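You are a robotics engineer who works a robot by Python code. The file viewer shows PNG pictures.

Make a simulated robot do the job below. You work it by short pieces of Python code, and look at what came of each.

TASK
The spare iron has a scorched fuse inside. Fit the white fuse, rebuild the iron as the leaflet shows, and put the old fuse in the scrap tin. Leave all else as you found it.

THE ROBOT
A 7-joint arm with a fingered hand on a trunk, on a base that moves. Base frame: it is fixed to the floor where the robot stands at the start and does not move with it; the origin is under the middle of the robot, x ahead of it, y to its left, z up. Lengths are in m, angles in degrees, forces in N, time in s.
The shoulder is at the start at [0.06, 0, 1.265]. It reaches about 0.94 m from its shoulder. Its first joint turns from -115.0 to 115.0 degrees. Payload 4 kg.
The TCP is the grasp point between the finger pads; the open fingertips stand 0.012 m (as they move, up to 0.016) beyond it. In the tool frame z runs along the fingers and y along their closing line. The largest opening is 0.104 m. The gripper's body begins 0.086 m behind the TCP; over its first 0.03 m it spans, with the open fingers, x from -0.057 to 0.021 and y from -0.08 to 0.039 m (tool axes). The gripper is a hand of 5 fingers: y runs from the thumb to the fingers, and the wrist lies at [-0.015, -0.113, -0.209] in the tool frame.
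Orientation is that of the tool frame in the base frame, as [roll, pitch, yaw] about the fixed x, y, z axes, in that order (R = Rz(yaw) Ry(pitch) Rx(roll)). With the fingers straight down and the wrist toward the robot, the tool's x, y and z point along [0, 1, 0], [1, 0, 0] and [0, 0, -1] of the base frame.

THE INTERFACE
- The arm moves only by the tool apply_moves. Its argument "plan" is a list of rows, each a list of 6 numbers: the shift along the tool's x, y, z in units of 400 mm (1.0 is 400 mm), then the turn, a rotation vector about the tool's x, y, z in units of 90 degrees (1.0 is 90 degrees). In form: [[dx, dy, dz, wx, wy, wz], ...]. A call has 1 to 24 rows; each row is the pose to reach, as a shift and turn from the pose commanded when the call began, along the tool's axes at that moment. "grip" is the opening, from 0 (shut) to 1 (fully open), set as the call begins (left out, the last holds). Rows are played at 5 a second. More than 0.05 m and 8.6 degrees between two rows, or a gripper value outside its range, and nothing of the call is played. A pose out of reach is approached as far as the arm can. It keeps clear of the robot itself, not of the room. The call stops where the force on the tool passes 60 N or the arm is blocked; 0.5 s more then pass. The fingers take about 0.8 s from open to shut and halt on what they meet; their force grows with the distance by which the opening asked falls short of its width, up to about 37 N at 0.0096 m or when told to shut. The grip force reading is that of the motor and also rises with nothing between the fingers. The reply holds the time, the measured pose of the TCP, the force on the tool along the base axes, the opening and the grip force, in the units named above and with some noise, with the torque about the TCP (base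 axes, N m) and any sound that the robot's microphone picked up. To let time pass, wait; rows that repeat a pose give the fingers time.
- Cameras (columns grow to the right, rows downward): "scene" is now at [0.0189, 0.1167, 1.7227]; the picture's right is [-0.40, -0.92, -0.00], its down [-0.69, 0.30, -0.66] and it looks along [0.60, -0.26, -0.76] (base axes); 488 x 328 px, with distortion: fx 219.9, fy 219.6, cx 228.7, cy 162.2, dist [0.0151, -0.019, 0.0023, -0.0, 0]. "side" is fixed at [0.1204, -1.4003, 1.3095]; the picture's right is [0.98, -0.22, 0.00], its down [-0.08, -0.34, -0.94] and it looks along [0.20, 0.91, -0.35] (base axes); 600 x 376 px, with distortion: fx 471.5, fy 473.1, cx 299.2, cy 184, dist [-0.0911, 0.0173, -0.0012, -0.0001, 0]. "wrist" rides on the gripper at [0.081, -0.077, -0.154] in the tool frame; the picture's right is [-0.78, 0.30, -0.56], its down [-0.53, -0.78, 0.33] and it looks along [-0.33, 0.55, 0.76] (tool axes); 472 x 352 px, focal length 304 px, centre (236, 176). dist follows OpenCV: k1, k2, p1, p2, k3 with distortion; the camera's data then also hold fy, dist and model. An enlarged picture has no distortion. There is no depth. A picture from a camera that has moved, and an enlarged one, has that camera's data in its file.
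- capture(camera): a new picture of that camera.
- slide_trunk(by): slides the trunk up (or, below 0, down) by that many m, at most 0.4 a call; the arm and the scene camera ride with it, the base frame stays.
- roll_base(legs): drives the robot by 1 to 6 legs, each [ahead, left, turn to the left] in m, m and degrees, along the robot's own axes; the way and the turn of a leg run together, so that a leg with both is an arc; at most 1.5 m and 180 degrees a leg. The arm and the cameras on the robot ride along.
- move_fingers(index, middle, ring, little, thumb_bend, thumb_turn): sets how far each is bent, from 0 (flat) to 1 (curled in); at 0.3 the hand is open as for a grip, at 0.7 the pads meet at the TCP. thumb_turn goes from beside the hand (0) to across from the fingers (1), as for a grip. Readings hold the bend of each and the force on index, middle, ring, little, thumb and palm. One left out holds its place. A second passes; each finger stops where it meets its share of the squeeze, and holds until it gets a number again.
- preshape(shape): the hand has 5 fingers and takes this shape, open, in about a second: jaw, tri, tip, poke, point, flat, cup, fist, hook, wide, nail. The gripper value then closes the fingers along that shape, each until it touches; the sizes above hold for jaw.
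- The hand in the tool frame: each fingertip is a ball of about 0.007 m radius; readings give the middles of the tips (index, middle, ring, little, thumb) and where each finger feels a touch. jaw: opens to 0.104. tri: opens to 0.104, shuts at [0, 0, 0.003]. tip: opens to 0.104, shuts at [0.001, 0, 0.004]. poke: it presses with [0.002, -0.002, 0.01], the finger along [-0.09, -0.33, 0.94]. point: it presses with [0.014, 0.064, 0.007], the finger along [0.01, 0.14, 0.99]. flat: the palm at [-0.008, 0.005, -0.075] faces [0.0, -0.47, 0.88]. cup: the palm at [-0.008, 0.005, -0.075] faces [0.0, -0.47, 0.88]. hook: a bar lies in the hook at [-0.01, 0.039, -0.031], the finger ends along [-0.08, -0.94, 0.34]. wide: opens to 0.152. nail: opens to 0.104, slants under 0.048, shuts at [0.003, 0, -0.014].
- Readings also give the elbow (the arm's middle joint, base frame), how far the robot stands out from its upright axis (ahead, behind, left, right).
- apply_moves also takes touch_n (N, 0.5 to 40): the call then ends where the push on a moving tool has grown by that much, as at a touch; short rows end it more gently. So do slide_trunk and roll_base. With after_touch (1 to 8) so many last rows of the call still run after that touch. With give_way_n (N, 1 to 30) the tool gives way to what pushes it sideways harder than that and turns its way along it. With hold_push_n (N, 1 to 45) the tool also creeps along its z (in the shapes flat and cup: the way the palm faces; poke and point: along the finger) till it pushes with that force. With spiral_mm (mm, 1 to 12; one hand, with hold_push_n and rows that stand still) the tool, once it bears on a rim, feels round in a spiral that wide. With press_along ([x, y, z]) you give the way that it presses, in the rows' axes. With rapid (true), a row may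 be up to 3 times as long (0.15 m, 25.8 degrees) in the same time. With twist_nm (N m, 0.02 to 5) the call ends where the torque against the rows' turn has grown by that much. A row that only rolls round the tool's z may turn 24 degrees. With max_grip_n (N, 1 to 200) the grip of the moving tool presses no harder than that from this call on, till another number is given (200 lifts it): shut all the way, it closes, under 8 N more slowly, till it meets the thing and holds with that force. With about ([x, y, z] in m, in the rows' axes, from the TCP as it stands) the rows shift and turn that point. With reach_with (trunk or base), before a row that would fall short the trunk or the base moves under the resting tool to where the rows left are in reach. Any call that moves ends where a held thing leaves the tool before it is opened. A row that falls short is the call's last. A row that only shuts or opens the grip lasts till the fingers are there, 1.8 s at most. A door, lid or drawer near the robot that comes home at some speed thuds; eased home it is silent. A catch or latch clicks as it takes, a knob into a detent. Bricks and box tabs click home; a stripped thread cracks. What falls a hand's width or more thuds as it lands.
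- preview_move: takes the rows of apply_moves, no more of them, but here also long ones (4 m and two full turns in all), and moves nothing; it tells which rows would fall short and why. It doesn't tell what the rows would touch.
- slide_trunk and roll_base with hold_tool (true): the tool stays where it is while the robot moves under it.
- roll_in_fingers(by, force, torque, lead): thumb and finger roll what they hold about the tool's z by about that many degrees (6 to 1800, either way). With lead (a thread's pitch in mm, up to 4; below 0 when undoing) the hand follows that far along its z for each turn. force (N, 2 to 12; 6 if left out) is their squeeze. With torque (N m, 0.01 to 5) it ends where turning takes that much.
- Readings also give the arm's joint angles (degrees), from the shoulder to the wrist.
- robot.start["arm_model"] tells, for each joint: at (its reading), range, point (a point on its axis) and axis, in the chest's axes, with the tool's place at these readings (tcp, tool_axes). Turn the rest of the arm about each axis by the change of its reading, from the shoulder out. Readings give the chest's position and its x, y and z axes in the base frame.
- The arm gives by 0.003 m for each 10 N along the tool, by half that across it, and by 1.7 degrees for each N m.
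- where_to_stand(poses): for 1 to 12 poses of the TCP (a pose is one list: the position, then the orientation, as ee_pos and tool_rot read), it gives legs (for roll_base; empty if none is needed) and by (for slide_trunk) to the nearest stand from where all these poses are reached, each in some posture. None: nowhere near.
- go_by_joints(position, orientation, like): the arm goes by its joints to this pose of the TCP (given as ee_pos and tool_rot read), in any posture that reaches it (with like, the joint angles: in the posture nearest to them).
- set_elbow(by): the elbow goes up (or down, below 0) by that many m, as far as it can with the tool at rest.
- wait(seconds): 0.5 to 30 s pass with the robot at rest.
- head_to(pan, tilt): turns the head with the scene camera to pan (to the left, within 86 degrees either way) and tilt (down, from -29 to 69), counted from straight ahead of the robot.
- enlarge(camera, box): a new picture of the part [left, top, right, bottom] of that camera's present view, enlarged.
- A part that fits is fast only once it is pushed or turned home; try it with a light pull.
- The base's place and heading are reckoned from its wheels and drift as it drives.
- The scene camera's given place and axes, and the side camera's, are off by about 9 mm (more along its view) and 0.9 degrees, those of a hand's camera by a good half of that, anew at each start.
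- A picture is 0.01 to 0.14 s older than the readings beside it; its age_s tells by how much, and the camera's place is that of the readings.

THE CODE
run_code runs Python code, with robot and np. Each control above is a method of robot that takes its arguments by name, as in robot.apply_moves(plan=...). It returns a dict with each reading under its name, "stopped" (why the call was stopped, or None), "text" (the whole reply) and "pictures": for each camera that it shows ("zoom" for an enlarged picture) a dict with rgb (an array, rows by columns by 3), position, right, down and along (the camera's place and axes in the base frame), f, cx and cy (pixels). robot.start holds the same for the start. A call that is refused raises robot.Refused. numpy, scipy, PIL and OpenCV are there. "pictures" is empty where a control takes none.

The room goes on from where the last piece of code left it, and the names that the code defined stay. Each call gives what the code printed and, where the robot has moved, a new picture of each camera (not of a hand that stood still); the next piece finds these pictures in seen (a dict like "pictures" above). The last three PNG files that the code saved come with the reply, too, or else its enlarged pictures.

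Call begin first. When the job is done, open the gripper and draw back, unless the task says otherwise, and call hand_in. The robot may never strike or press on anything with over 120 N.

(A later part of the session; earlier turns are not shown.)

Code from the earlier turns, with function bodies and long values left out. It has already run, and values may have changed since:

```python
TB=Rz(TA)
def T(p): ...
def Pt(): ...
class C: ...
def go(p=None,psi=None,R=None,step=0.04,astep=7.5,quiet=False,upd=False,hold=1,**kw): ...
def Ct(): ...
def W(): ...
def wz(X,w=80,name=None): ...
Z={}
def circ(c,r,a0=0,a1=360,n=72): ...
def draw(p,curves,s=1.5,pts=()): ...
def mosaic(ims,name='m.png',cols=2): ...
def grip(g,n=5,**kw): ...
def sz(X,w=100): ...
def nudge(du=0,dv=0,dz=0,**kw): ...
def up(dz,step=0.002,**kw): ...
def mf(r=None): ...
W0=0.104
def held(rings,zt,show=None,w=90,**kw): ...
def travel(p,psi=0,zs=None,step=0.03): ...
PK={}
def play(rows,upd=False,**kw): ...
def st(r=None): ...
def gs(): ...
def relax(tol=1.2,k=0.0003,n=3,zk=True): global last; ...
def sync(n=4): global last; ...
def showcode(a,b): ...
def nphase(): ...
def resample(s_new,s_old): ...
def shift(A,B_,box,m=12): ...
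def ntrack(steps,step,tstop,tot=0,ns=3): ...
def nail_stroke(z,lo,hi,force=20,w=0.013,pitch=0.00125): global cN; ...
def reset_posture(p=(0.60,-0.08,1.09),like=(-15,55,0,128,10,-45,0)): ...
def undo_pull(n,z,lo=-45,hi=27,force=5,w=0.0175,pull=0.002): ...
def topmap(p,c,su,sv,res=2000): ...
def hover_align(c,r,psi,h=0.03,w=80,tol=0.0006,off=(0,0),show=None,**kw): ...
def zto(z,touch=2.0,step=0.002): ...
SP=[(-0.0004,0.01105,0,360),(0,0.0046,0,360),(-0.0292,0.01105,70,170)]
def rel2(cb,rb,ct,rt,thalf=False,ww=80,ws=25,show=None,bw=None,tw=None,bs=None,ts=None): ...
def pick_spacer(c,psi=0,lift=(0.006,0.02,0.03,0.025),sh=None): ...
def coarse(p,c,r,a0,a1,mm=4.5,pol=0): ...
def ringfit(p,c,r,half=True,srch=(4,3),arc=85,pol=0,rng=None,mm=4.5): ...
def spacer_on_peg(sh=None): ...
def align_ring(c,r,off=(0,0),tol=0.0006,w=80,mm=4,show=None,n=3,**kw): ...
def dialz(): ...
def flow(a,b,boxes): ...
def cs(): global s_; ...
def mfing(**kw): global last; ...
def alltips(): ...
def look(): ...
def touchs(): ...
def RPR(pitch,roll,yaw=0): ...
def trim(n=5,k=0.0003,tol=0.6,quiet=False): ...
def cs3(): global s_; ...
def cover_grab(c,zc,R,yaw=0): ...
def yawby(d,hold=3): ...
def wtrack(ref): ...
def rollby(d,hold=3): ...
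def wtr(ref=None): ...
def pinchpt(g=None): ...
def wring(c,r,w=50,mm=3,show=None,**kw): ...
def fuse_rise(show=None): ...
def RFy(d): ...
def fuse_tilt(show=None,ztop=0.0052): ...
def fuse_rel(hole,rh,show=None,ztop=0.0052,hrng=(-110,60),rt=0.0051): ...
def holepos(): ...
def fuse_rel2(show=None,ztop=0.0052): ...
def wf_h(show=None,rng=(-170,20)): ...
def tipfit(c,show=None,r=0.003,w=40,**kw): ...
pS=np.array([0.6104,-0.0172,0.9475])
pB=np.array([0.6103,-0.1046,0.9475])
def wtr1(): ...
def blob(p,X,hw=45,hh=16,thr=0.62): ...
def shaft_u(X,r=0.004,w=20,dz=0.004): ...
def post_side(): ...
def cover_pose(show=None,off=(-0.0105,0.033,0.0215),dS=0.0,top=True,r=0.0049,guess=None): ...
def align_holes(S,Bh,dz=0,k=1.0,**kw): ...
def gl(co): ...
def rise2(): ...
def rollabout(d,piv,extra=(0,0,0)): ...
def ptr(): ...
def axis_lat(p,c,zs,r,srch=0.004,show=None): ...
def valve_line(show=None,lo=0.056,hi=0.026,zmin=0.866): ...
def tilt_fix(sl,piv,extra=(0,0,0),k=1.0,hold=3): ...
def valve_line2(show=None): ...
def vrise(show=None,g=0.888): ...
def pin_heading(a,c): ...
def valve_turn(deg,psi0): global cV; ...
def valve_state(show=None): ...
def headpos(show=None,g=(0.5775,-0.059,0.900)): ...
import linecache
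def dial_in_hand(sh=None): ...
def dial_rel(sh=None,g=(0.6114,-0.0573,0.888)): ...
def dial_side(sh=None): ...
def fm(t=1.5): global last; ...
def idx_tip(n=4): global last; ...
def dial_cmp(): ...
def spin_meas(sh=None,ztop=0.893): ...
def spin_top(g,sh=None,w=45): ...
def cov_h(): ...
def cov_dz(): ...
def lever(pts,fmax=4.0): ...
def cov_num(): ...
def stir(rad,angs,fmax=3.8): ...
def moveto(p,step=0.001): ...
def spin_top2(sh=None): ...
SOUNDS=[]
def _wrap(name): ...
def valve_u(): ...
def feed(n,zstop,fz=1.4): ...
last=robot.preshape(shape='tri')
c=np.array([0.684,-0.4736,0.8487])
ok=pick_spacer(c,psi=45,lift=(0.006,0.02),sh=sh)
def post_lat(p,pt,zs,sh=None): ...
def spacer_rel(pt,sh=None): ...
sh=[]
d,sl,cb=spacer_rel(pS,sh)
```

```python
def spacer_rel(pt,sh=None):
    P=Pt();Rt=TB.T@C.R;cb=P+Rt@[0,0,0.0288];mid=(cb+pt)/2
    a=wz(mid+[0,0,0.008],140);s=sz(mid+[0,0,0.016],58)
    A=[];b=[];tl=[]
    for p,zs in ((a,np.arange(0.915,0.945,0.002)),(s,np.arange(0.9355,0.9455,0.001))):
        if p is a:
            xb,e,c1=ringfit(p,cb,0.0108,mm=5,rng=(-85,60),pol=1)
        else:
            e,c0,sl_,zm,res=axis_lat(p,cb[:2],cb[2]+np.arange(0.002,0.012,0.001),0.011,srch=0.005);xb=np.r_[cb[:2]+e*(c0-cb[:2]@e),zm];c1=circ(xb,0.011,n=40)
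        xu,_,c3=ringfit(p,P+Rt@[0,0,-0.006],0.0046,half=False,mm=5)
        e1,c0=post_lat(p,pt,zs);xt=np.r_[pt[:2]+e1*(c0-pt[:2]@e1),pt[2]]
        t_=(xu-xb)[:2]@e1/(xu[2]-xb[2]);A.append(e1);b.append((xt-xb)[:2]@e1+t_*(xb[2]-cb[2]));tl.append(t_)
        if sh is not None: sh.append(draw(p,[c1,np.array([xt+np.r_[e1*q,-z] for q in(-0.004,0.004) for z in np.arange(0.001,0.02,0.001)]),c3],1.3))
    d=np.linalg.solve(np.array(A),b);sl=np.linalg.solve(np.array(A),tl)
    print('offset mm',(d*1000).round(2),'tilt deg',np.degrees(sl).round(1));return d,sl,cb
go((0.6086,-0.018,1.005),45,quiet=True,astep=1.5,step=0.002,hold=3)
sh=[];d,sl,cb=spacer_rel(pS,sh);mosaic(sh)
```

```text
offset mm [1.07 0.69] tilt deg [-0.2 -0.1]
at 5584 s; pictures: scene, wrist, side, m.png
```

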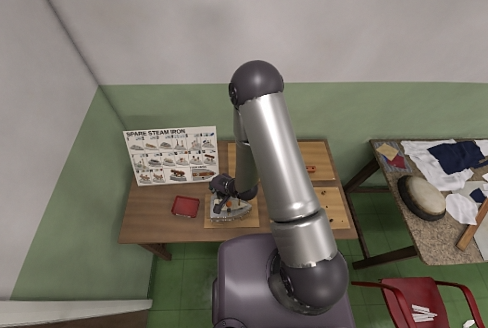

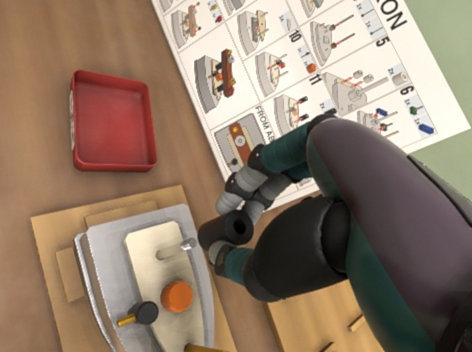

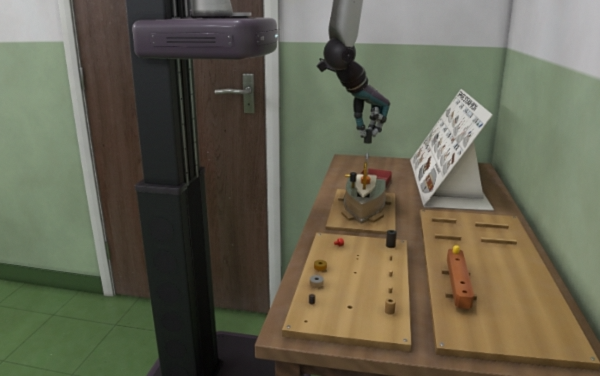

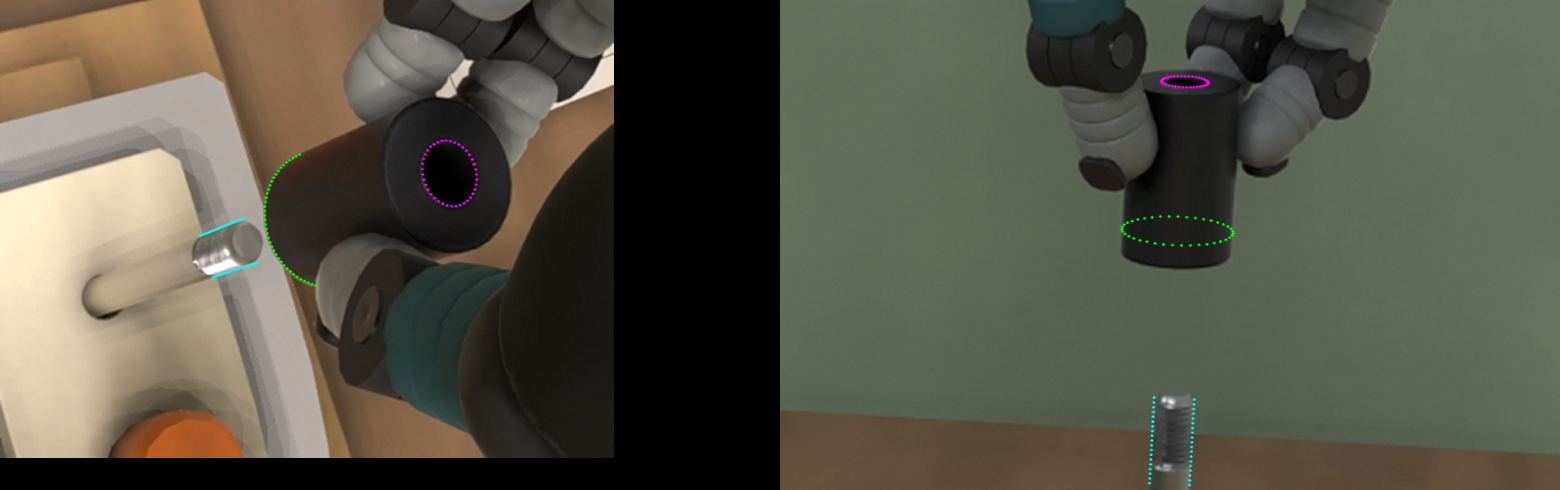

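```python
def slide_on(z_end,z_enter=0.9705):
    r=zto(0.980,step=0.002,touch=1.5)
    if r['stopped']: return r
    r=zto(z_enter,step=0.0008,touch=1.5)
    if r['stopped']: return r
    while Ct()[2]>z_end+0.0005:
        play([[0]*6]*2);trim(quiet=True,n=2)
        dz=min(0.012,Ct()[2]-z_end)
        r=go(Ct()-[0,0,dz],step=0.002,touch_n=1.8,quiet=True,hold=2)
        if r['stopped']: return r
    return r
nudge(d[0]*0.9,d[1]*0.9,0,hold=3);d,sl,cb=spacer_rel(pS)
if np.linalg.norm(d)>0.0003: nudge(d[0]*0.8,d[1]*0.8,0,hold=2)
r=slide_on(0.9025);print(fm(0.5),Pt(),SOUNDS[-1])
mosaic([wz(Pt(),130)['rgb'],sz(Pt()-[0,0,0.01],45)['rgb']])
```

```text
offset mm [-0.01 -0.51] tilt deg [-0.  -0.2]
t 5589.0  | P [ 0.6084 -0.0188  0.9791] rv [-0.2  0.  44.7] F [-0.1  0.9 -0.2] w 0.0162 ff [1.8, 2.8, 0.1, 0.0, 4.1, 0.0] []
t 5592.0  | P [ 0.6084 -0.0188  0.9698] rv [-0.2  0.  44.7] F [-0.7 -0.1 -0.1] w 0.0162 ff [1.7, 2.8, 0.0, 0.0, 4.2, 0.0] []
t 5607.4 stopped in row 6: the force on the | P [ 0.6092 -0.0196  0.9068] rv [-0.2  0.  44.7] F [ 0.7 -0.  -0.7] w 0.0169 ff [1.8, 2.7, 0.0, 0.0, 3.8, 0.0] []
[0.3  0.27 0.14] [ 0.6092 -0.0196  0.9069] (5535.7, 'apply_moves', 'snap')
at 5608 s; pictures: scene, wrist, side, m.png
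```

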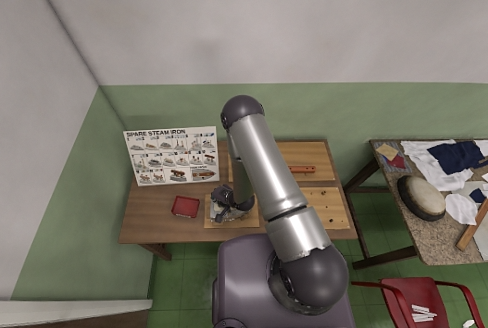

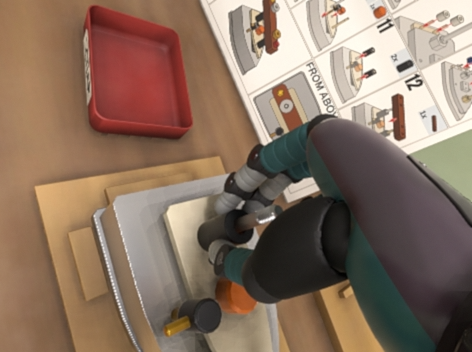

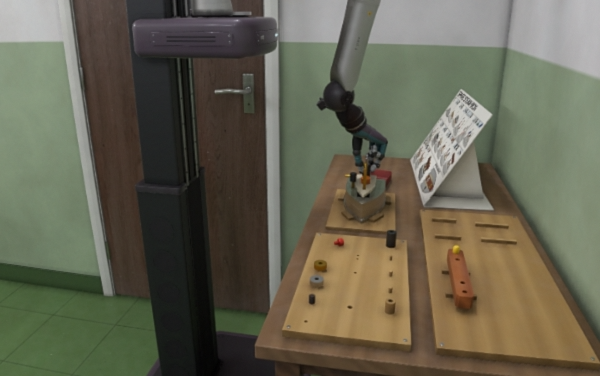

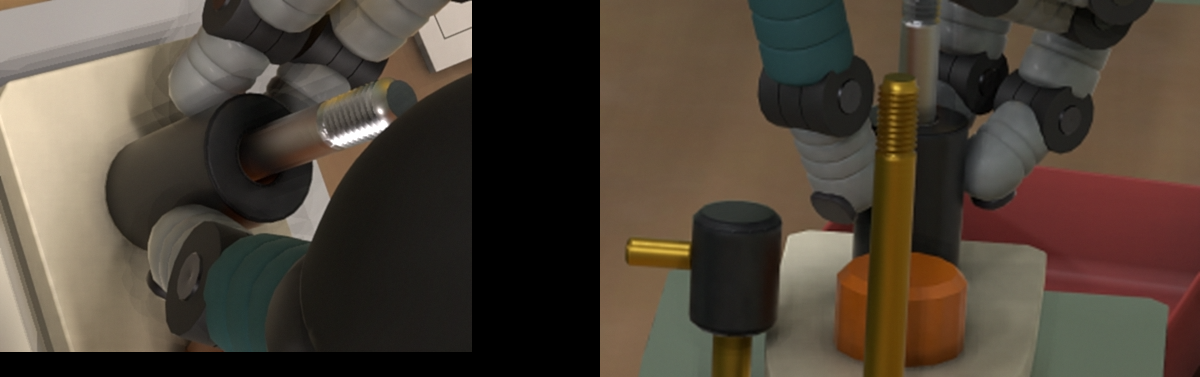

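```python
for k in range(4):
    nudge(0,0,-0.0008,hold=3);print(mf(),Ct(),touchs())
    if mf()[2]>1.2: break
grip(0.031/W0,n=6);print(mf())
r=up(0.02,step=0.002,touch_n=2);r=up(0.06,step=0.005,touch_n=2);st()
sh=[wz(np.r_[pS[:2],0.90],110)['rgb']]
if not r['stopped']:
    c=np.array([0.6848,-0.286,0.8487])
    travel((c[0],c[1],0.895),45,zs=1.02,step=0.03);print(last['joint angles'],T(last['elbow']))
    ok=pick_spacer(c,psi=45,lift=(0.006,0.02),sh=sh)
    sh.append(sz(Pt()+[0,0,-0.015],45)['rgb'])
print(SOUNDS[-1]);mosaic(sh,cols=3)
```

```text
[-0.36  0.2   1.02] [ 0.6092 -0.0196  0.906 ] ['touch: [[0.0064, 0.0096, 0.0047], [-0.0071, 0.0108, 0.0041], -, -, [-0.001, -0.0079, 0.0026]]']
[-0.5   0.17  2.95] [ 0.6092 -0.0196  0.9052] ['touch: [[0.0058, 0.0101, 0.0038], [-0.0067, 0.0102, 0.0042], -, -, [-0.0014, -0.0078, 0.0031]]']
[-0.16  0.14  0.96]
t 5617.6  | P [ 0.6071 -0.0198  0.9838] rv [-0.2  0.  44.7] F [-0.1 -0.1 -0.1] w 0.0314 ff [0.0, 0.0, 0.0, 0.0, 0.0, 0.0] []
[20.8, 81.4, -7.2, 95.2, -73.5, -42.4, 8.8] [ 0.6072 -0.3304  1.4541]
align res mm [-0.49 -0.01] target [ 0.6834 -0.2848  0.8487]
t 5629.2  | P [ 0.6837 -0.2851  0.8641] rv [-0.2  0.2 44.9] F [-0.4  0.8  0.7] w 0.0343 ff [0.0, 0.1, 0.0, 0.0, 0.0, 0.0] []
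align res mm [-0.14  0.41] target [ 0.6835 -0.2847  0.8487]
t 5632.8  | P [ 0.6822 -0.2862  0.8423] rv [-0.2  0.2 44.9] F [0.2 0.5 0.6] w 0.0343 ff [0.0, 0.0, 0.0, 0.0, 0.0, 0.1] []
w 0.017 ff [1.6, 0.8, 0.1, 0.0, 2.6, 0.1] F [-0.11  0.23 -0.22] [[8.6, 16.3, 4.1], [-9.6, 16.7, 4.2], [-0.2, -15.3, 3.1]]
w 0.0183 ff [1.9, 1.6, 0.0, 0.0, 3.2, 0.1] F [-0.37 -0.26 -0.38] [[8.0, 16.3, 4.0], [-9.5, 15.7, 3.4], [0.0, -14.8, 2.5]]
(5535.7, 'apply_moves', 'snap')
at 5640 s; pictures: scene, wrist, side, m.png
```

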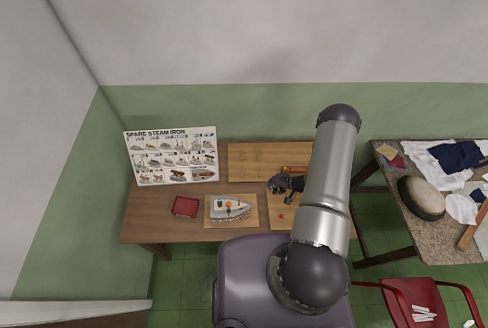

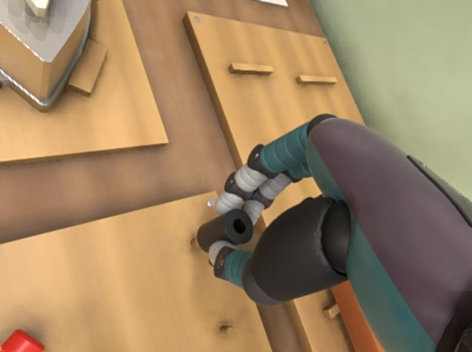

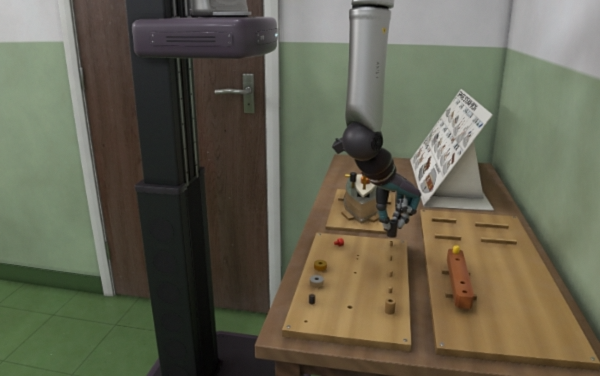

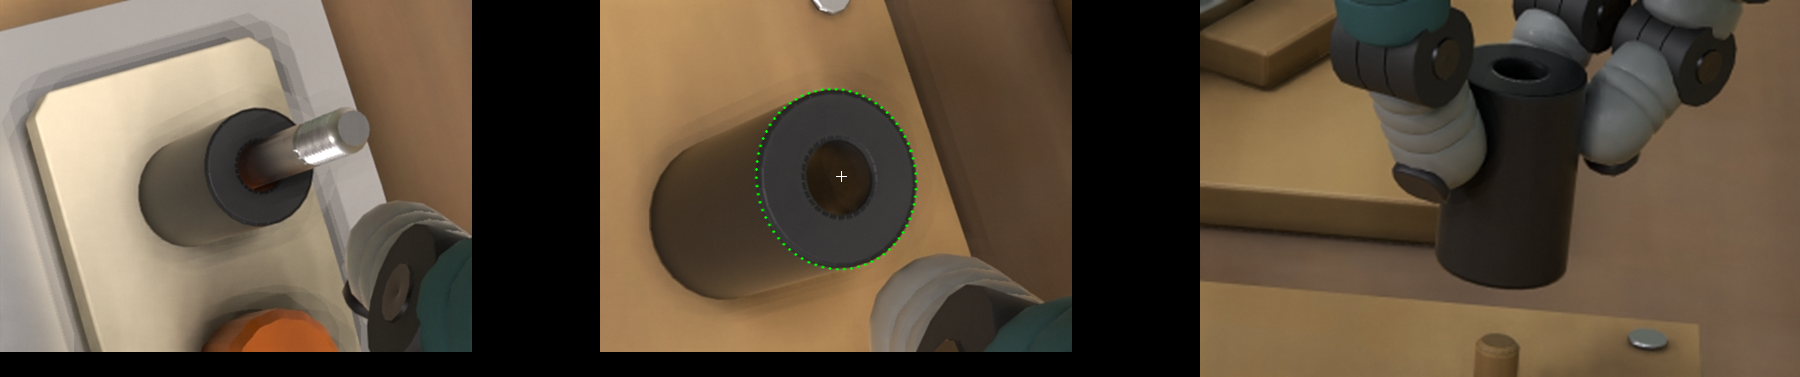

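```python
up(0.03,step=0.004,touch_n=3)
travel((pB[0]-0.001,pB[1]-0.001,1.005),45,zs=1.03,step=0.022);sync(3);gs();print(last['joint angles'],T(last['elbow']))
sh=[];d,sl,cb=spacer_rel(pB,sh);mosaic(sh)
```

```text
w 0.0187 ff [1.6, 1.6, 0.0, 0.0, 3.1, 0.0] F [ 0.16  0.2  -0.4 ] [[8.9, 16.0, 3.7], [-9.5, 15.7, 3.4], [0.0, -14.8, 2.5]]
[-3.1, 62.9, -1.3, 127.2, -36.4, -45.8, -8.5] [ 0.5941 -0.1892  1.5616]
offset mm [-0.59 -0.87] tilt deg [ 1.7 -0.6]
at 5651 s; pictures: scene, wrist, side, m.png
```

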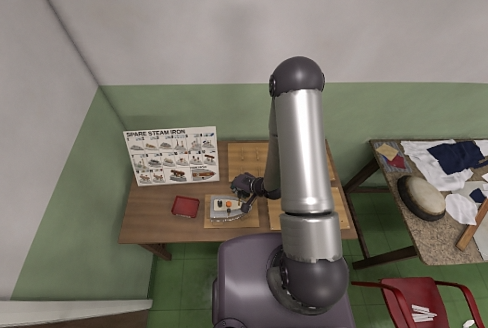

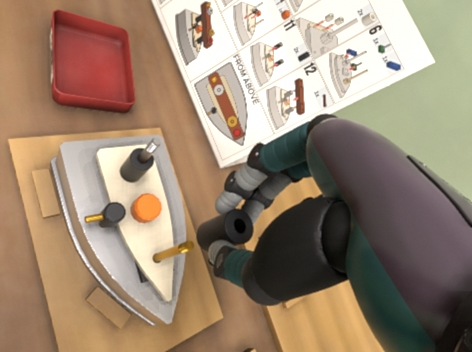

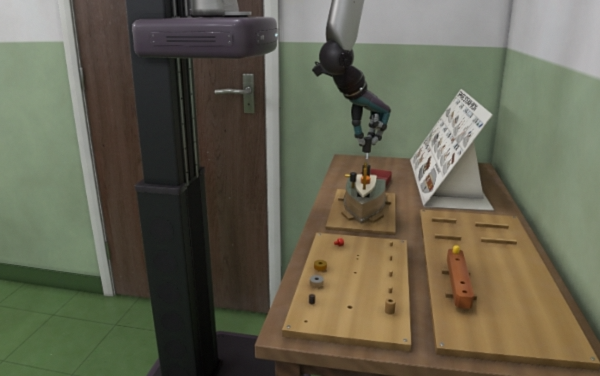

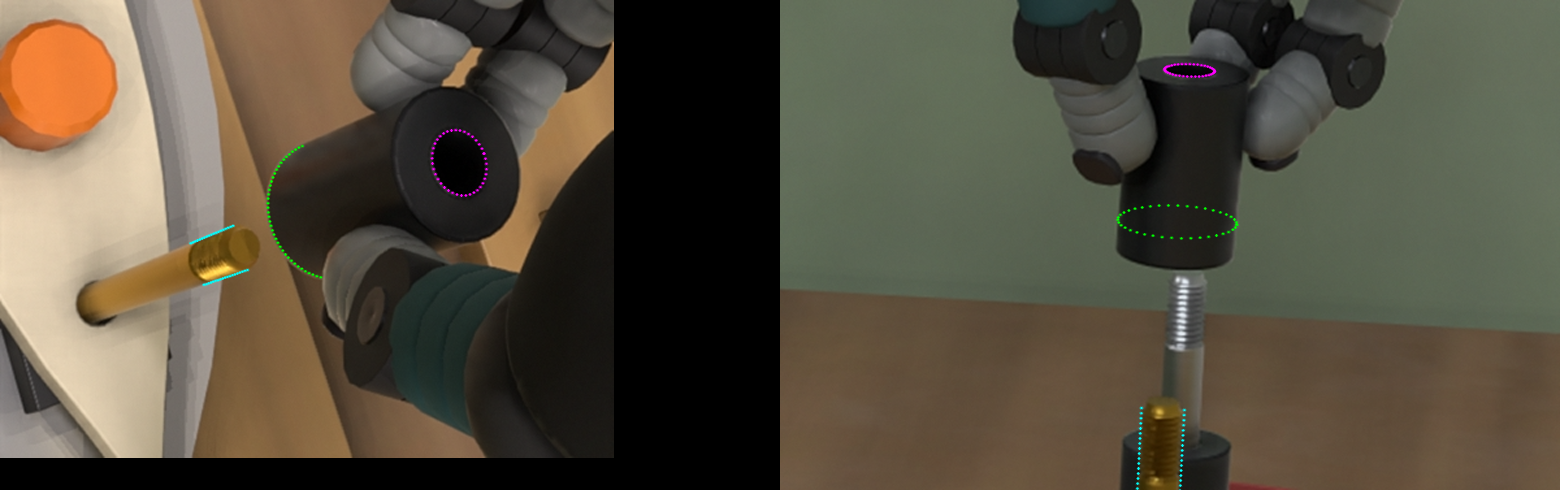

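```python
tilt_fix(sl,cb,(d[0]*0.85,d[1]*0.85,0),k=0.8)
d,sl,cb=spacer_rel(pB)
if np.linalg.norm(d)>0.0003: nudge(d[0]*0.75,d[1]*0.75,0,hold=3);d,sl,cb=spacer_rel(pB)
if np.linalg.norm(d)<0.0008:
    r=slide_on(0.9065);print(fm(0.5),Pt(),SOUNDS[-1])
mosaic([wz(Pt(),130)['rgb'],sz(Pt()-[0,0,0.01],45)['rgb']])
```

```text
offset mm [ 0.   -0.41] tilt deg [ 0.4 -0.1]
offset mm [-0.03  0.91] tilt deg [ 0.5 -0.2]
at 5653 s; pictures: scene, wrist, side, m.png
```

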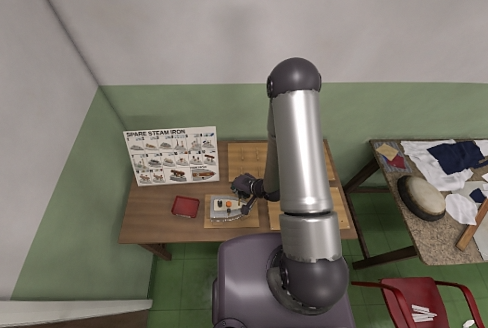

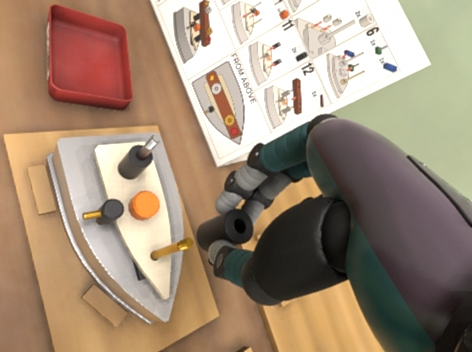

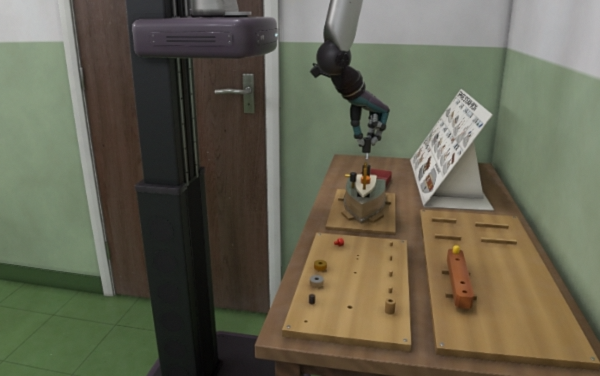

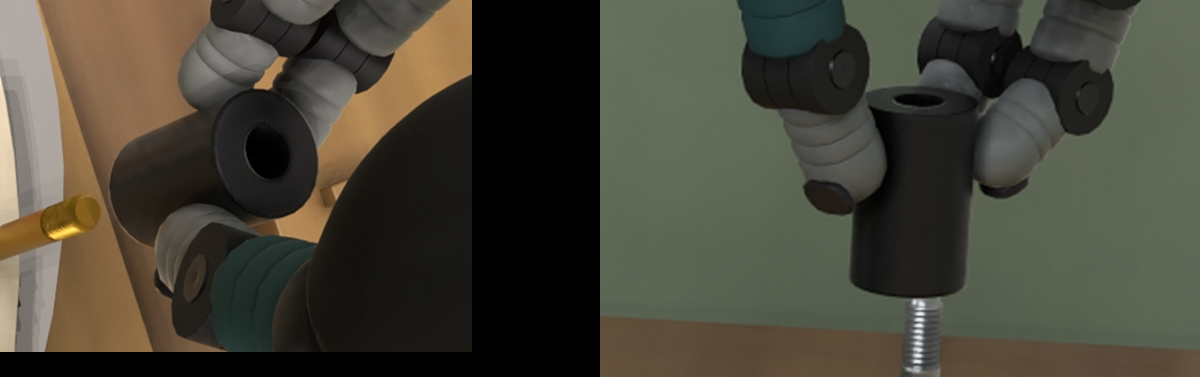

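```python
ds=[]
for k in range(2):
    last=robot.wait(seconds=0.5);ds.append(spacer_rel(pB)[0])
d=np.mean(ds,0);nudge(d[0]*0.6,d[1]*0.6,0,hold=3);d,sl,cb=spacer_rel(pB)
if np.linalg.norm(d)<0.0008:
    r=slide_on(0.9065);print(fm(0.5),Pt(),SOUNDS[-1])
mosaic([wz(Pt(),130)['rgb'],sz(Pt()-[0,0,0.01],45)['rgb']])
```

```text
offset mm [0.03 0.91] tilt deg [ 0.5 -0.2]
offset mm [-0.01  0.93] tilt deg [ 0.4 -0.2]
offset mm [-0.06 -0.02] tilt deg [ 0.5 -0.3]
t 5657.8  | P [ 0.6087 -0.1064  0.9813] rv [-0.9 -1.1 45. ] F [-0.4 -0.2  0.3] w 0.0187 ff [1.7, 1.5, 0.1, 0.1, 3.1, 0.1] []
t 5661.2  | P [ 0.6087 -0.106   0.9697] rv [-0.9 -1.1 45. ] F [0.3 0.3 0.2] w 0.0187 ff [1.7, 1.6, 0.0, 0.1, 3.1, 0.1] []
[-0.11 -0.02 -0.18] [ 0.6081 -0.1056  0.9068] (5535.7, 'apply_moves', 'snap')
at 5678 s; pictures: scene, wrist, side, m.png
```

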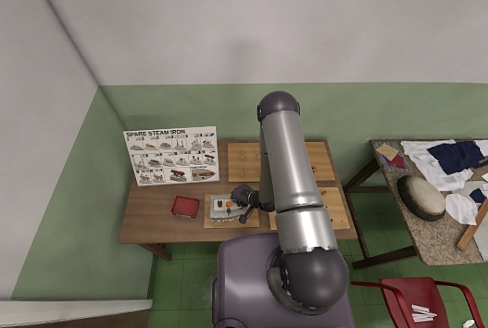

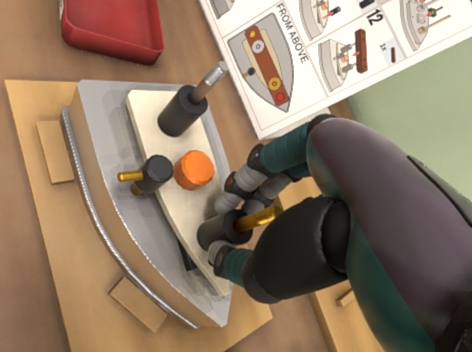

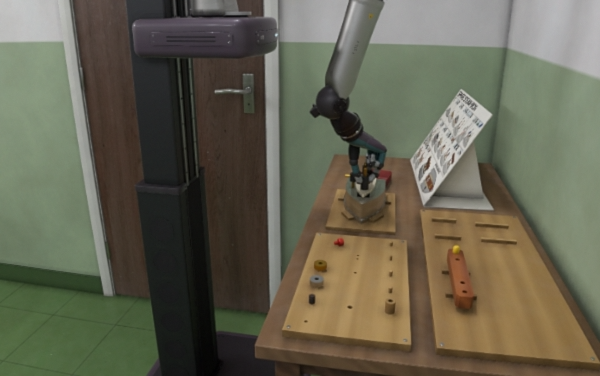

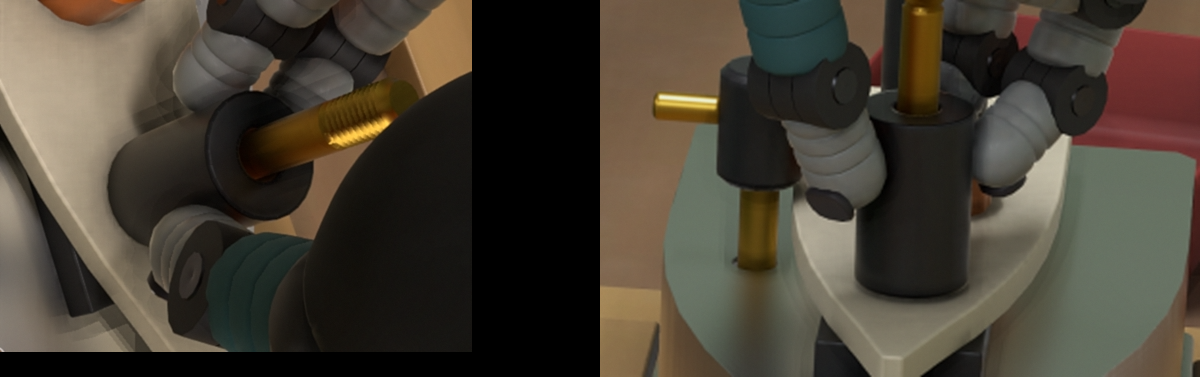

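```python
for k in range(3):
    nudge(0,0,-0.0007,hold=3);print(mf())
    if mf()[2]>0.9: break
grip(0.030/W0,n=6);print(mf())
r=up(0.02,step=0.002,touch_n=2);r=up(0.07,step=0.005,touch_n=2);st()
old=Z['stack_side'];new=resample(sz(np.array([0.611,-0.07,0.89]),75),old)
for nm,box in dict(spB=(245,150,345,305),post=(285,20,325,75),valve=(140,120,225,230),nose=(250,330,310,375),spS=(275,45,360,80)).items(): print(nm,shift(old['rgb'],new,box))
mosaic([old['rgb'],new]);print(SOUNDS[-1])
idx=[int(k[4:]) for k in linecache.cache if k.startswith('code') and k[4:].isdigit() and "Z['handle_home']=" in ''.join(linecache.cache[k][2])]
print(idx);showcode(idx[0]-1,idx[0]+6)
```

```text
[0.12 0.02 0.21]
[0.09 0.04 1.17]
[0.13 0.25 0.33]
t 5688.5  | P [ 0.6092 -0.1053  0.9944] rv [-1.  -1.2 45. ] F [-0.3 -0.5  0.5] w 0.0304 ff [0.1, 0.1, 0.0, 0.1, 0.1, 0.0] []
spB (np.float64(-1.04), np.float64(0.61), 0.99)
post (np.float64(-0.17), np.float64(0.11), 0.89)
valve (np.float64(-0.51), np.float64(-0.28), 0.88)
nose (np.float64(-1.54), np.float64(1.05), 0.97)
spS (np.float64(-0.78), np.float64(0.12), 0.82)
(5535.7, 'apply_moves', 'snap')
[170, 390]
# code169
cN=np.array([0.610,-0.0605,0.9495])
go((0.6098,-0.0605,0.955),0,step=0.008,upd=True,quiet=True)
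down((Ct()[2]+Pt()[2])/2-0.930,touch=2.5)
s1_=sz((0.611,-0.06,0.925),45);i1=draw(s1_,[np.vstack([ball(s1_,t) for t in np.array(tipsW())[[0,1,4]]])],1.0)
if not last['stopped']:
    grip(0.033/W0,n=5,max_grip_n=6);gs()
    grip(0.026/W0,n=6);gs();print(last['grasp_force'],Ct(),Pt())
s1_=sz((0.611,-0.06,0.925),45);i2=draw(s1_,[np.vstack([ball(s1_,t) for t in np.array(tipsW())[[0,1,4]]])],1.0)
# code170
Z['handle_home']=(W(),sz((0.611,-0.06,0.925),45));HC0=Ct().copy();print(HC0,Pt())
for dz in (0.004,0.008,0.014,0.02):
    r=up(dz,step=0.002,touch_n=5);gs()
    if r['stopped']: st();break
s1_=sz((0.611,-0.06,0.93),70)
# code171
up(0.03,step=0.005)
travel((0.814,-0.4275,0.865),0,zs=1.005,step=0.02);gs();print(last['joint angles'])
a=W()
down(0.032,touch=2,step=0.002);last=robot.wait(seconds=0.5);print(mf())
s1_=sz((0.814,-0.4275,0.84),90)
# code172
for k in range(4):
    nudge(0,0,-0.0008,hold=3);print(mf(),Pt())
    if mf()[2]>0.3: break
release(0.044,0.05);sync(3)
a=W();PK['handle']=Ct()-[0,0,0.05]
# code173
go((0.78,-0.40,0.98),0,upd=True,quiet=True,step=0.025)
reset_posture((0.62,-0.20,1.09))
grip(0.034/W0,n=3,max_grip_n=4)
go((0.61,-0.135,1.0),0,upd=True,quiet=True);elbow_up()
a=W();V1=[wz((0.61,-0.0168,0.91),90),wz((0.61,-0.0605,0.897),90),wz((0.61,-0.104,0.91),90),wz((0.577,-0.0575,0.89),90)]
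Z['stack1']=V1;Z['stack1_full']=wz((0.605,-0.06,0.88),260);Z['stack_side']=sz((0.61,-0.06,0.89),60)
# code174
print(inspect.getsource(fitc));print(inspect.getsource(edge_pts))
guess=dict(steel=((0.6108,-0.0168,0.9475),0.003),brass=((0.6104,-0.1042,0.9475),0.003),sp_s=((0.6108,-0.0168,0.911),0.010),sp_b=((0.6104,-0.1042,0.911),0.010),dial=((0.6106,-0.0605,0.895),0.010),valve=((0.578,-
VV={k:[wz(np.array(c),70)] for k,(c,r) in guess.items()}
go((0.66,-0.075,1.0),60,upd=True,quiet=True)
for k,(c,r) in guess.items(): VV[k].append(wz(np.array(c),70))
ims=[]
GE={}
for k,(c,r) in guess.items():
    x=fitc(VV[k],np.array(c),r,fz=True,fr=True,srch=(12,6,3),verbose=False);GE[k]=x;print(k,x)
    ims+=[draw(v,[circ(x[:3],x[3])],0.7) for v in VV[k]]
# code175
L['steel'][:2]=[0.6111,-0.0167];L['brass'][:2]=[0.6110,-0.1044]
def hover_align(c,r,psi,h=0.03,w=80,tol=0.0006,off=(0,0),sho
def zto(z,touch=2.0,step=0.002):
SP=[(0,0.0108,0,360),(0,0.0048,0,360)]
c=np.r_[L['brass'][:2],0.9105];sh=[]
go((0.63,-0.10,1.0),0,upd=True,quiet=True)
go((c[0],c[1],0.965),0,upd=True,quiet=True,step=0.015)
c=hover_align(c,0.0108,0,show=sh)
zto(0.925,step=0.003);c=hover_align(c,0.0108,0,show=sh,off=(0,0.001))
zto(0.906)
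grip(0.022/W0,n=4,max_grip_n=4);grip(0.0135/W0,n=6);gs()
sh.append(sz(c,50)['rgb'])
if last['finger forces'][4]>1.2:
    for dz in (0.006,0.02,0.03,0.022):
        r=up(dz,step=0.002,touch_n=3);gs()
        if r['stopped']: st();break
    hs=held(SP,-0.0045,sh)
at 5689 s; pictures: scene, wrist, side, m.png
```

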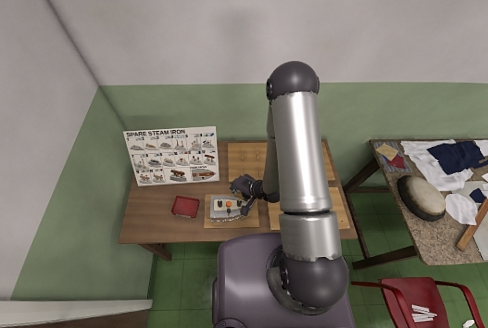

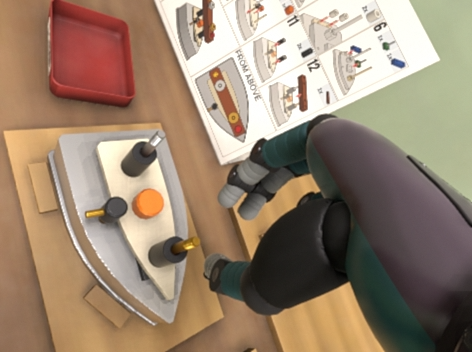

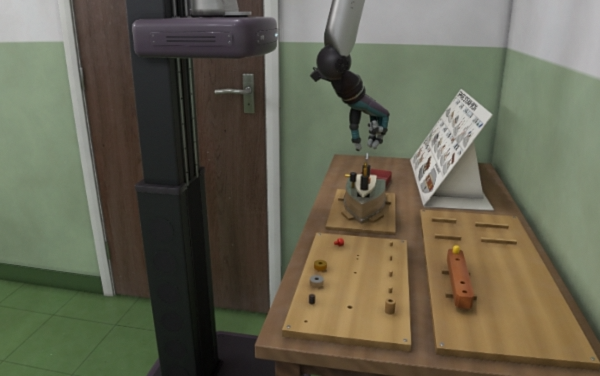

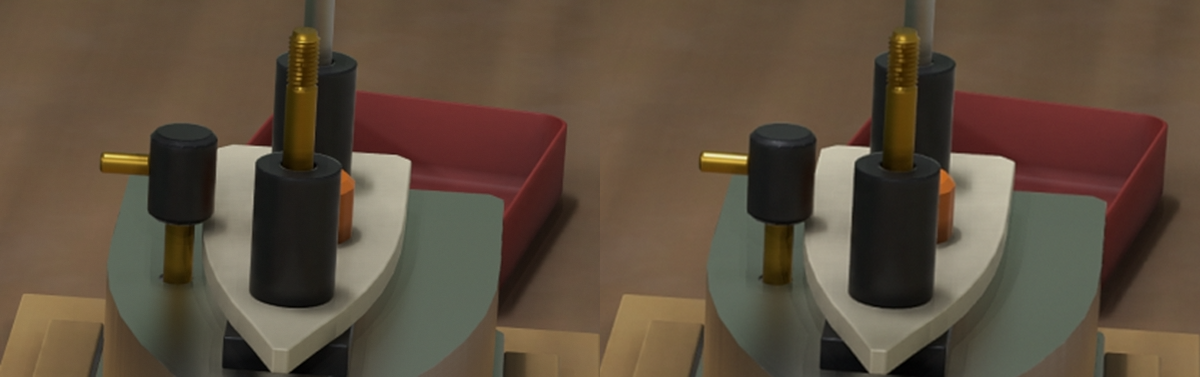

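```python
go((0.62,-0.14,1.03),10,upd=True,quiet=True)
reset_posture((0.66,-0.25,1.07))
grip(0.046/W0,n=3,max_grip_n=8)
travel((0.8145,-0.4275,0.91),0,zs=1.0);print(last['joint angles'],T(last['elbow']),PK['handle']);sync(3)
sh=[];hS=np.array([0.8145,-0.4275+0.0437,0.847])
a=wz(hS,70);x,_,cu=ringfit(a,hS,0.0047,half=False,mm=6);print('steel hole',x);sh.append(draw(a,[cu],1.0))
F_=W();m=topmap(F_,(0.8145,-0.4275,0.847),0.08,0.20,res=3000)
s_=sz((0.8145,-0.4275,0.845),100);sh.append(s_['rgb']);sh.append(m)
mosaic(sh,cols=3)
```

```text
t 5693.1  | P [ 0.6598 -0.2507  1.071 ] rv [-0.1 -0.1  0.1] F [ 0.3 -1.2 -0.2] w 0.0304 ff [0.1, 0.0, 0.0, 0.0, 0.0, 0.1] []
[9.7, 49.1, -3.7, 130.9, -15.9, -37.8, 4.3] [ 0.5489 -0.2453  1.6297]
[36.5, 82.7, 9.4, 76.3, -55.0, -15.2, 19.3] [ 0.5609 -0.4077  1.4407] [ 0.8149 -0.4278  0.8399]
steel hole [ 0.8139 -0.3827  0.847 ]
at 5702 s; pictures: scene, wrist, side, m.png
```

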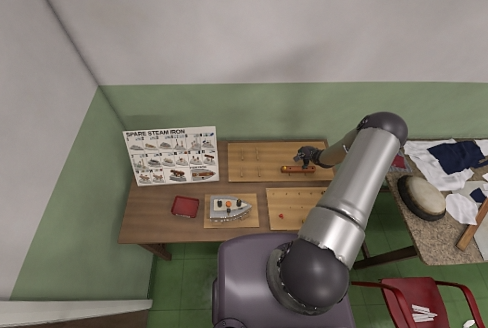

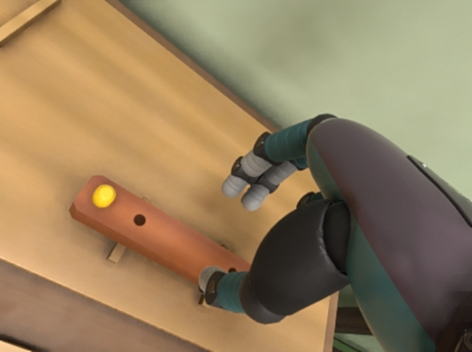

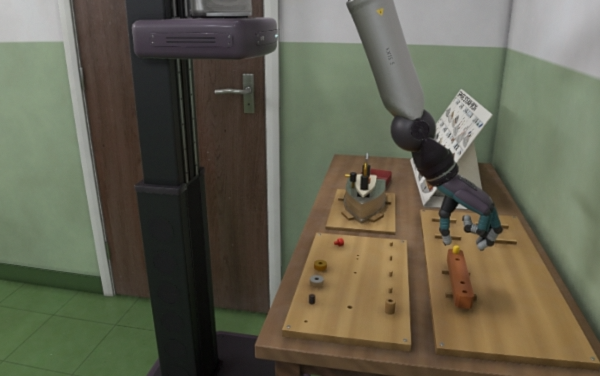

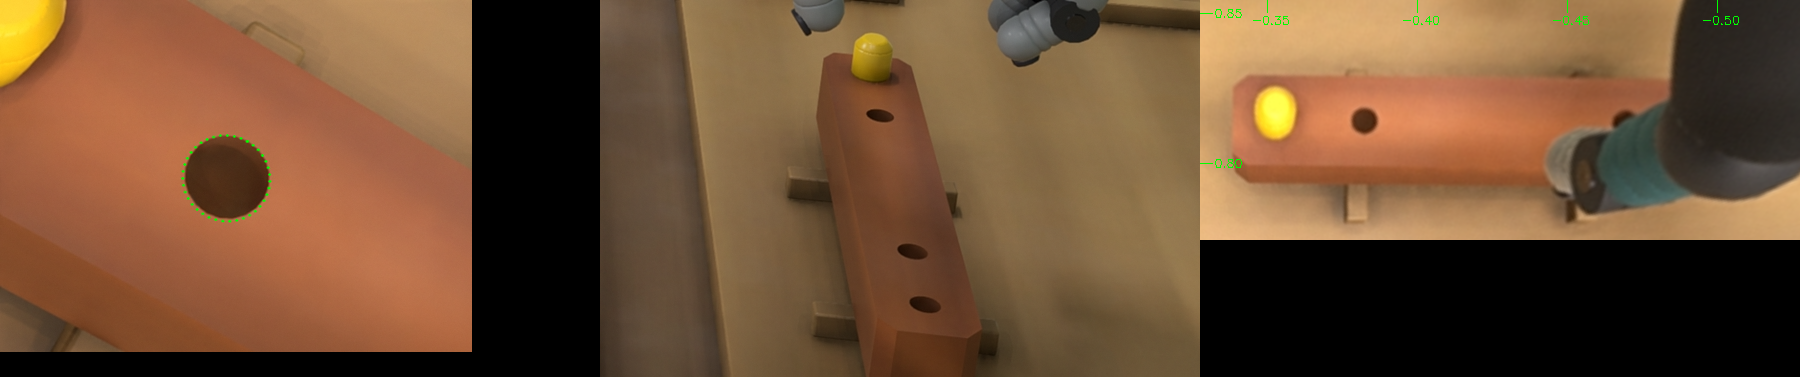

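```python
go((0.8142,-0.4266,0.865),0,step=0.008,upd=True,quiet=True)
x,_,cu=ringfit(wz(hS,70),np.array([0.8139,-0.3827,0.847]),0.0047,half=False,mm=4);print(x,Pt())
r=zto(0.8395,step=0.002,touch=2.5)
sh=[]
if not r['stopped']:
    grip(0.033/W0,n=5,max_grip_n=9);gs()
    grip(0.0255/W0,n=6);gs();relax(zk=False)
    for dz in (0.004,0.008,0.02):
        r=up(dz,step=0.002,touch_n=5);gs()
        if r['stopped']: break
sh=[sz(Pt(),100)['rgb'],W()['rgb']];mosaic(sh);print(SOUNDS[-1])
```

```text
[ 0.8144 -0.3837  0.847 ] [ 0.815  -0.427   0.8653]
t 5706.3  | P [ 0.8132 -0.4286  0.8388] rv [ 0.1 -0.3  0.1] F [-0.1  0.3  0. ] w 0.0453 ff [0.1, 0.1, 0.0, 0.0, 0.0, 0.1] []
w 0.0317 ff [0.1, 0.0, 0.0, 0.0, 0.1, 0.1] F [-0.08  0.09  0.05] [[9.0, 24.4, 4.5], [-8.2, 24.0, 4.1], [-0.6, -24.6, 3.2]]
w 0.0268 ff [4.2, 3.5, 0.0, 0.0, 7.7, 0.1] F [0.07 0.02 0.02] [[8.5, 19.4, 4.1], [-7.3, 21.0, 2.2], [0.2, -19.8, 3.7]]
w 0.0268 ff [2.7, 2.0, 0.0, 0.0, 4.8, 0.0] F [-0.11 -0.1  -0.77] [[9.0, 19.1, 4.0], [-8.4, 20.9, 3.4], [-0.3, -20.5, 3.2]]
w 0.0258 ff [1.8, 1.4, 0.0, 0.0, 3.3, 0.1] F [-0.2  -0.26 -0.96] [[9.1, 21.3, 4.1], [-7.7, 20.9, 4.2], [-0.3, -20.5, 3.2]]
w 0.0263 ff [1.5, 1.6, 0.1, 0.0, 3.2, 0.0] F [ 0.08  0.25 -0.95] [[9.1, 21.3, 4.1], [-7.7, 20.9, 4.2], [-0.3, -20.5, 3.2]]
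(5535.7, 'apply_moves', 'snap')
at 5717 s; pictures: scene, wrist, side, m.png
```

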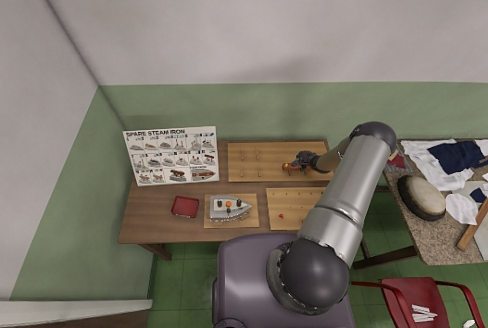

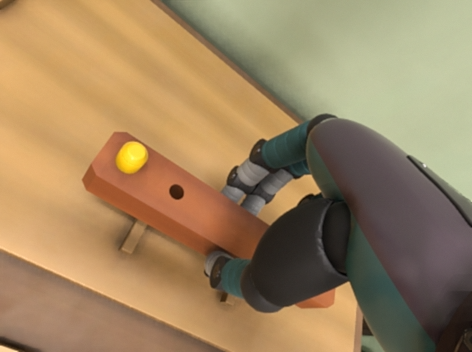

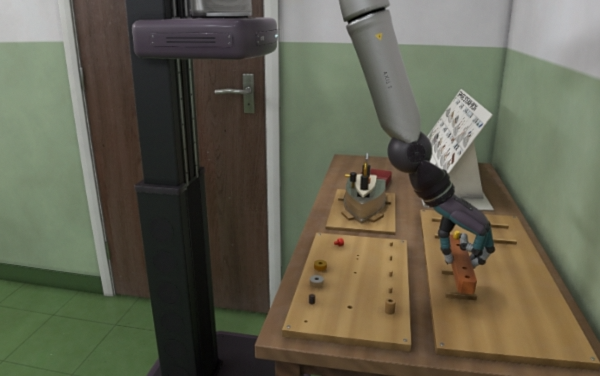

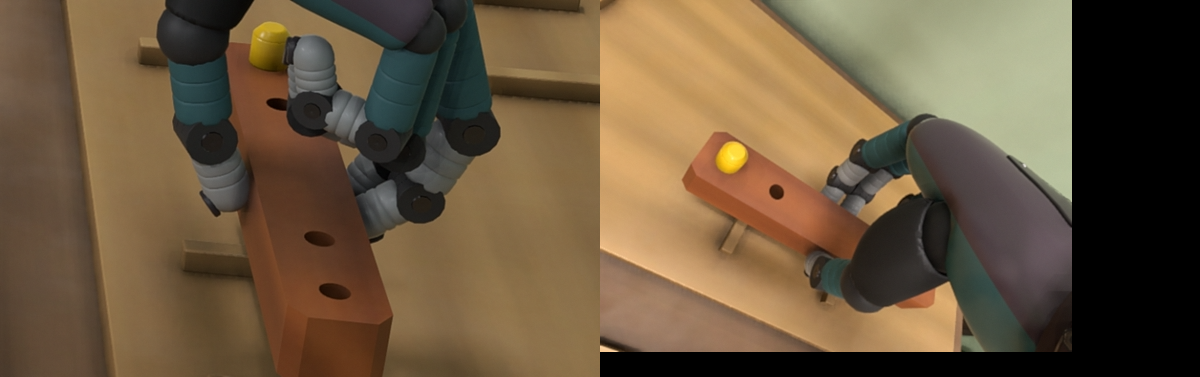

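```python
grip(0.0215/W0,n=6,max_grip_n=10);gs();print(fm(1.0),last['finger forces'])
up(0.03,step=0.005);gs()
if last['finger forces'][4]>4:
    up(0.10,step=0.01)
    travel((0.6104,-0.0609,0.995),0,zs=1.02,step=0.018);gs();print(last['joint angles'],T(last['elbow']));sync(3)
    sh=[];S_,B_=cover_pose(sh,off=(0,0.0437,0.007),r=0.0047)
    sh.append(sz(np.array([0.61,-0.06,0.96]),80)['rgb']);mosaic(sh,cols=3)
```

```text
w 0.025 ff [5.2, 4.5, 0.0, 0.0, 9.6, 0.1] F [ 0.19  0.07 -0.79] [[8.7, 20.7, 3.6], [-9.4, 19.2, 4.9], [0.2, -20.1, 2.8]]
[ 0.23 -0.   -0.77] [5.2, 4.3, 0.0, 0.1, 9.6, 0.0]
w 0.025 ff [5.2, 4.4, 0.0, 0.0, 9.7, 0.1] F [-0.19 -0.19 -0.65] [[8.7, 20.7, 3.6], [-9.4, 19.2, 4.9], [0.2, -20.1, 2.8]]
w 0.0253 ff [5.1, 4.8, 0.0, 0.0, 9.9, 0.0] F None [[8.7, 20.7, 3.6], [-8.1, 20.0, 3.0], [0.9, -20.3, 3.4]]
[-27.3, 65.2, 3.6, 127.4, 25.7, -49.9, 4.2] [ 0.5703 -0.0623  1.546 ]
S [ 0.6106 -0.0172  1.0011] B [ 0.6121 -0.1049  1.0033] gap [0.26 0.04 0.13] yaw 1.02 noseup 1.43 [49 12] [55 14]
at 5735 s; pictures: scene, wrist, side, m.png
```

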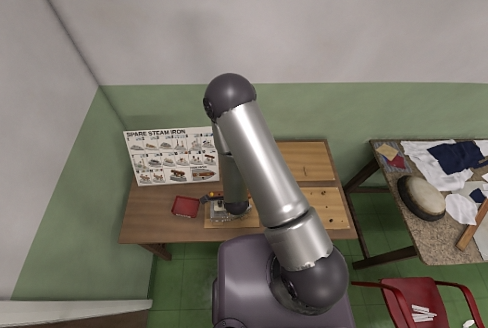

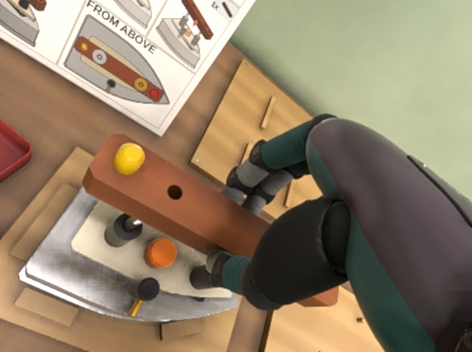

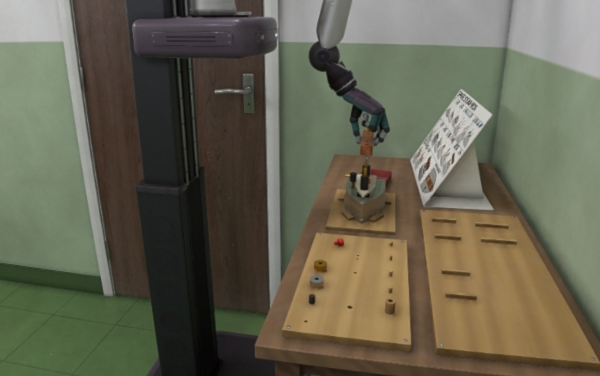

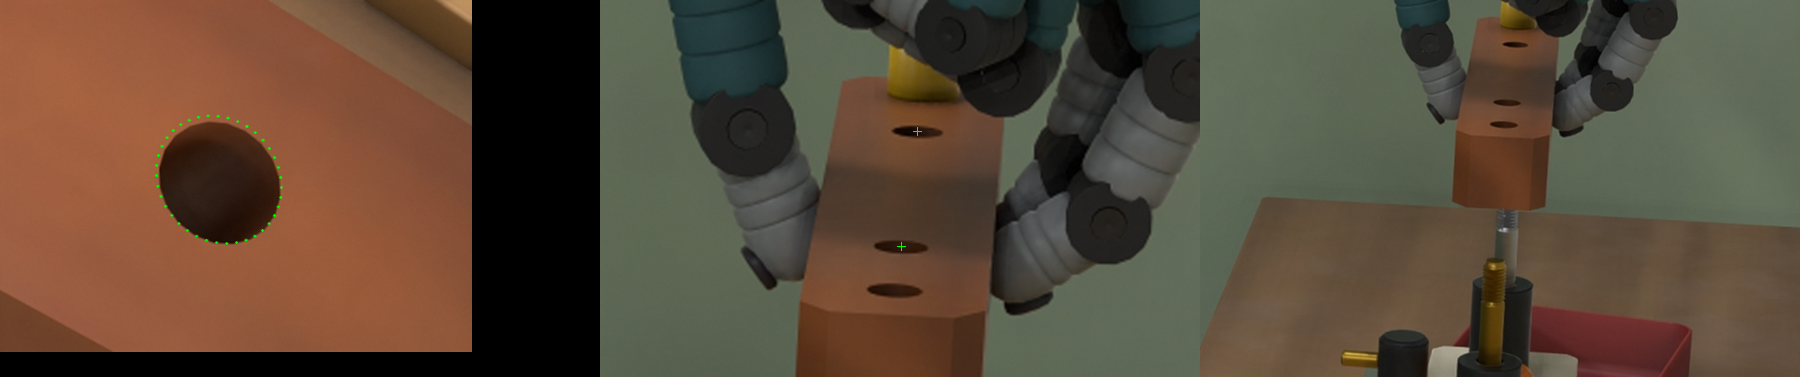

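```python
s=sz(np.array([0.61,-0.06,0.945]),30)
uu=[]
for pt,zs in ((pS,np.arange(0.926,0.9435,0.001)),(pB,np.arange(0.926,0.9455,0.001))):
    e,c0,sl,zm,res=axis_lat(s,pt[:2],zs,0.004,srch=0.003);uu.append((c0-e[1]*pt[1])/e[0]);print(uu[-1],res)
a=wz(pS-[0,0,0.015],70);e,c0,sl,zm,res=axis_lat(a,pS[:2],np.arange(0.916,0.94,0.002),0.004,srch=0.003);print('wrist lat',e,(c0-e@pS[:2])*1000,res)
rollabout(1.4,(S_+B_)/2)
S_,B_=cover_pose(None,off=(0,0.0437,0.007),r=0.0045)
align_holes(S_,B_,dz=-0.008,k=0.9)
sh=[];S_,B_=cover_pose(sh,off=(0,0.0437,0.007),r=0.0045);sh.append(sz(np.array([0.61,-0.06,0.96]),60)['rgb']);mosaic(sh,cols=3)
```

```text
0.6111323298559994 2.6220532684370168e-05
0.6108184816005866 2.0455649633347123e-05
wrist lat [-0.3992 -0.9169] -0.6252391847090255 2.476081529100612e-05
S [ 0.61   -0.0168  1.0017] B [ 0.6115 -0.1045  1.0016] gap [-0.09 -0.01 -0.04] yaw 0.99 noseup -0.02 [50 13] [54 14]
corr mm [-0.33 -0.26] yaw -0.95
S [ 0.611  -0.0176  0.993 ] B [ 0.6109 -0.1053  0.993 ] gap [0.28 0.04 0.13] yaw -0.04 noseup 0.04 [50 13] [54 14]
at 5737 s; pictures: scene, wrist, side, m.png
```

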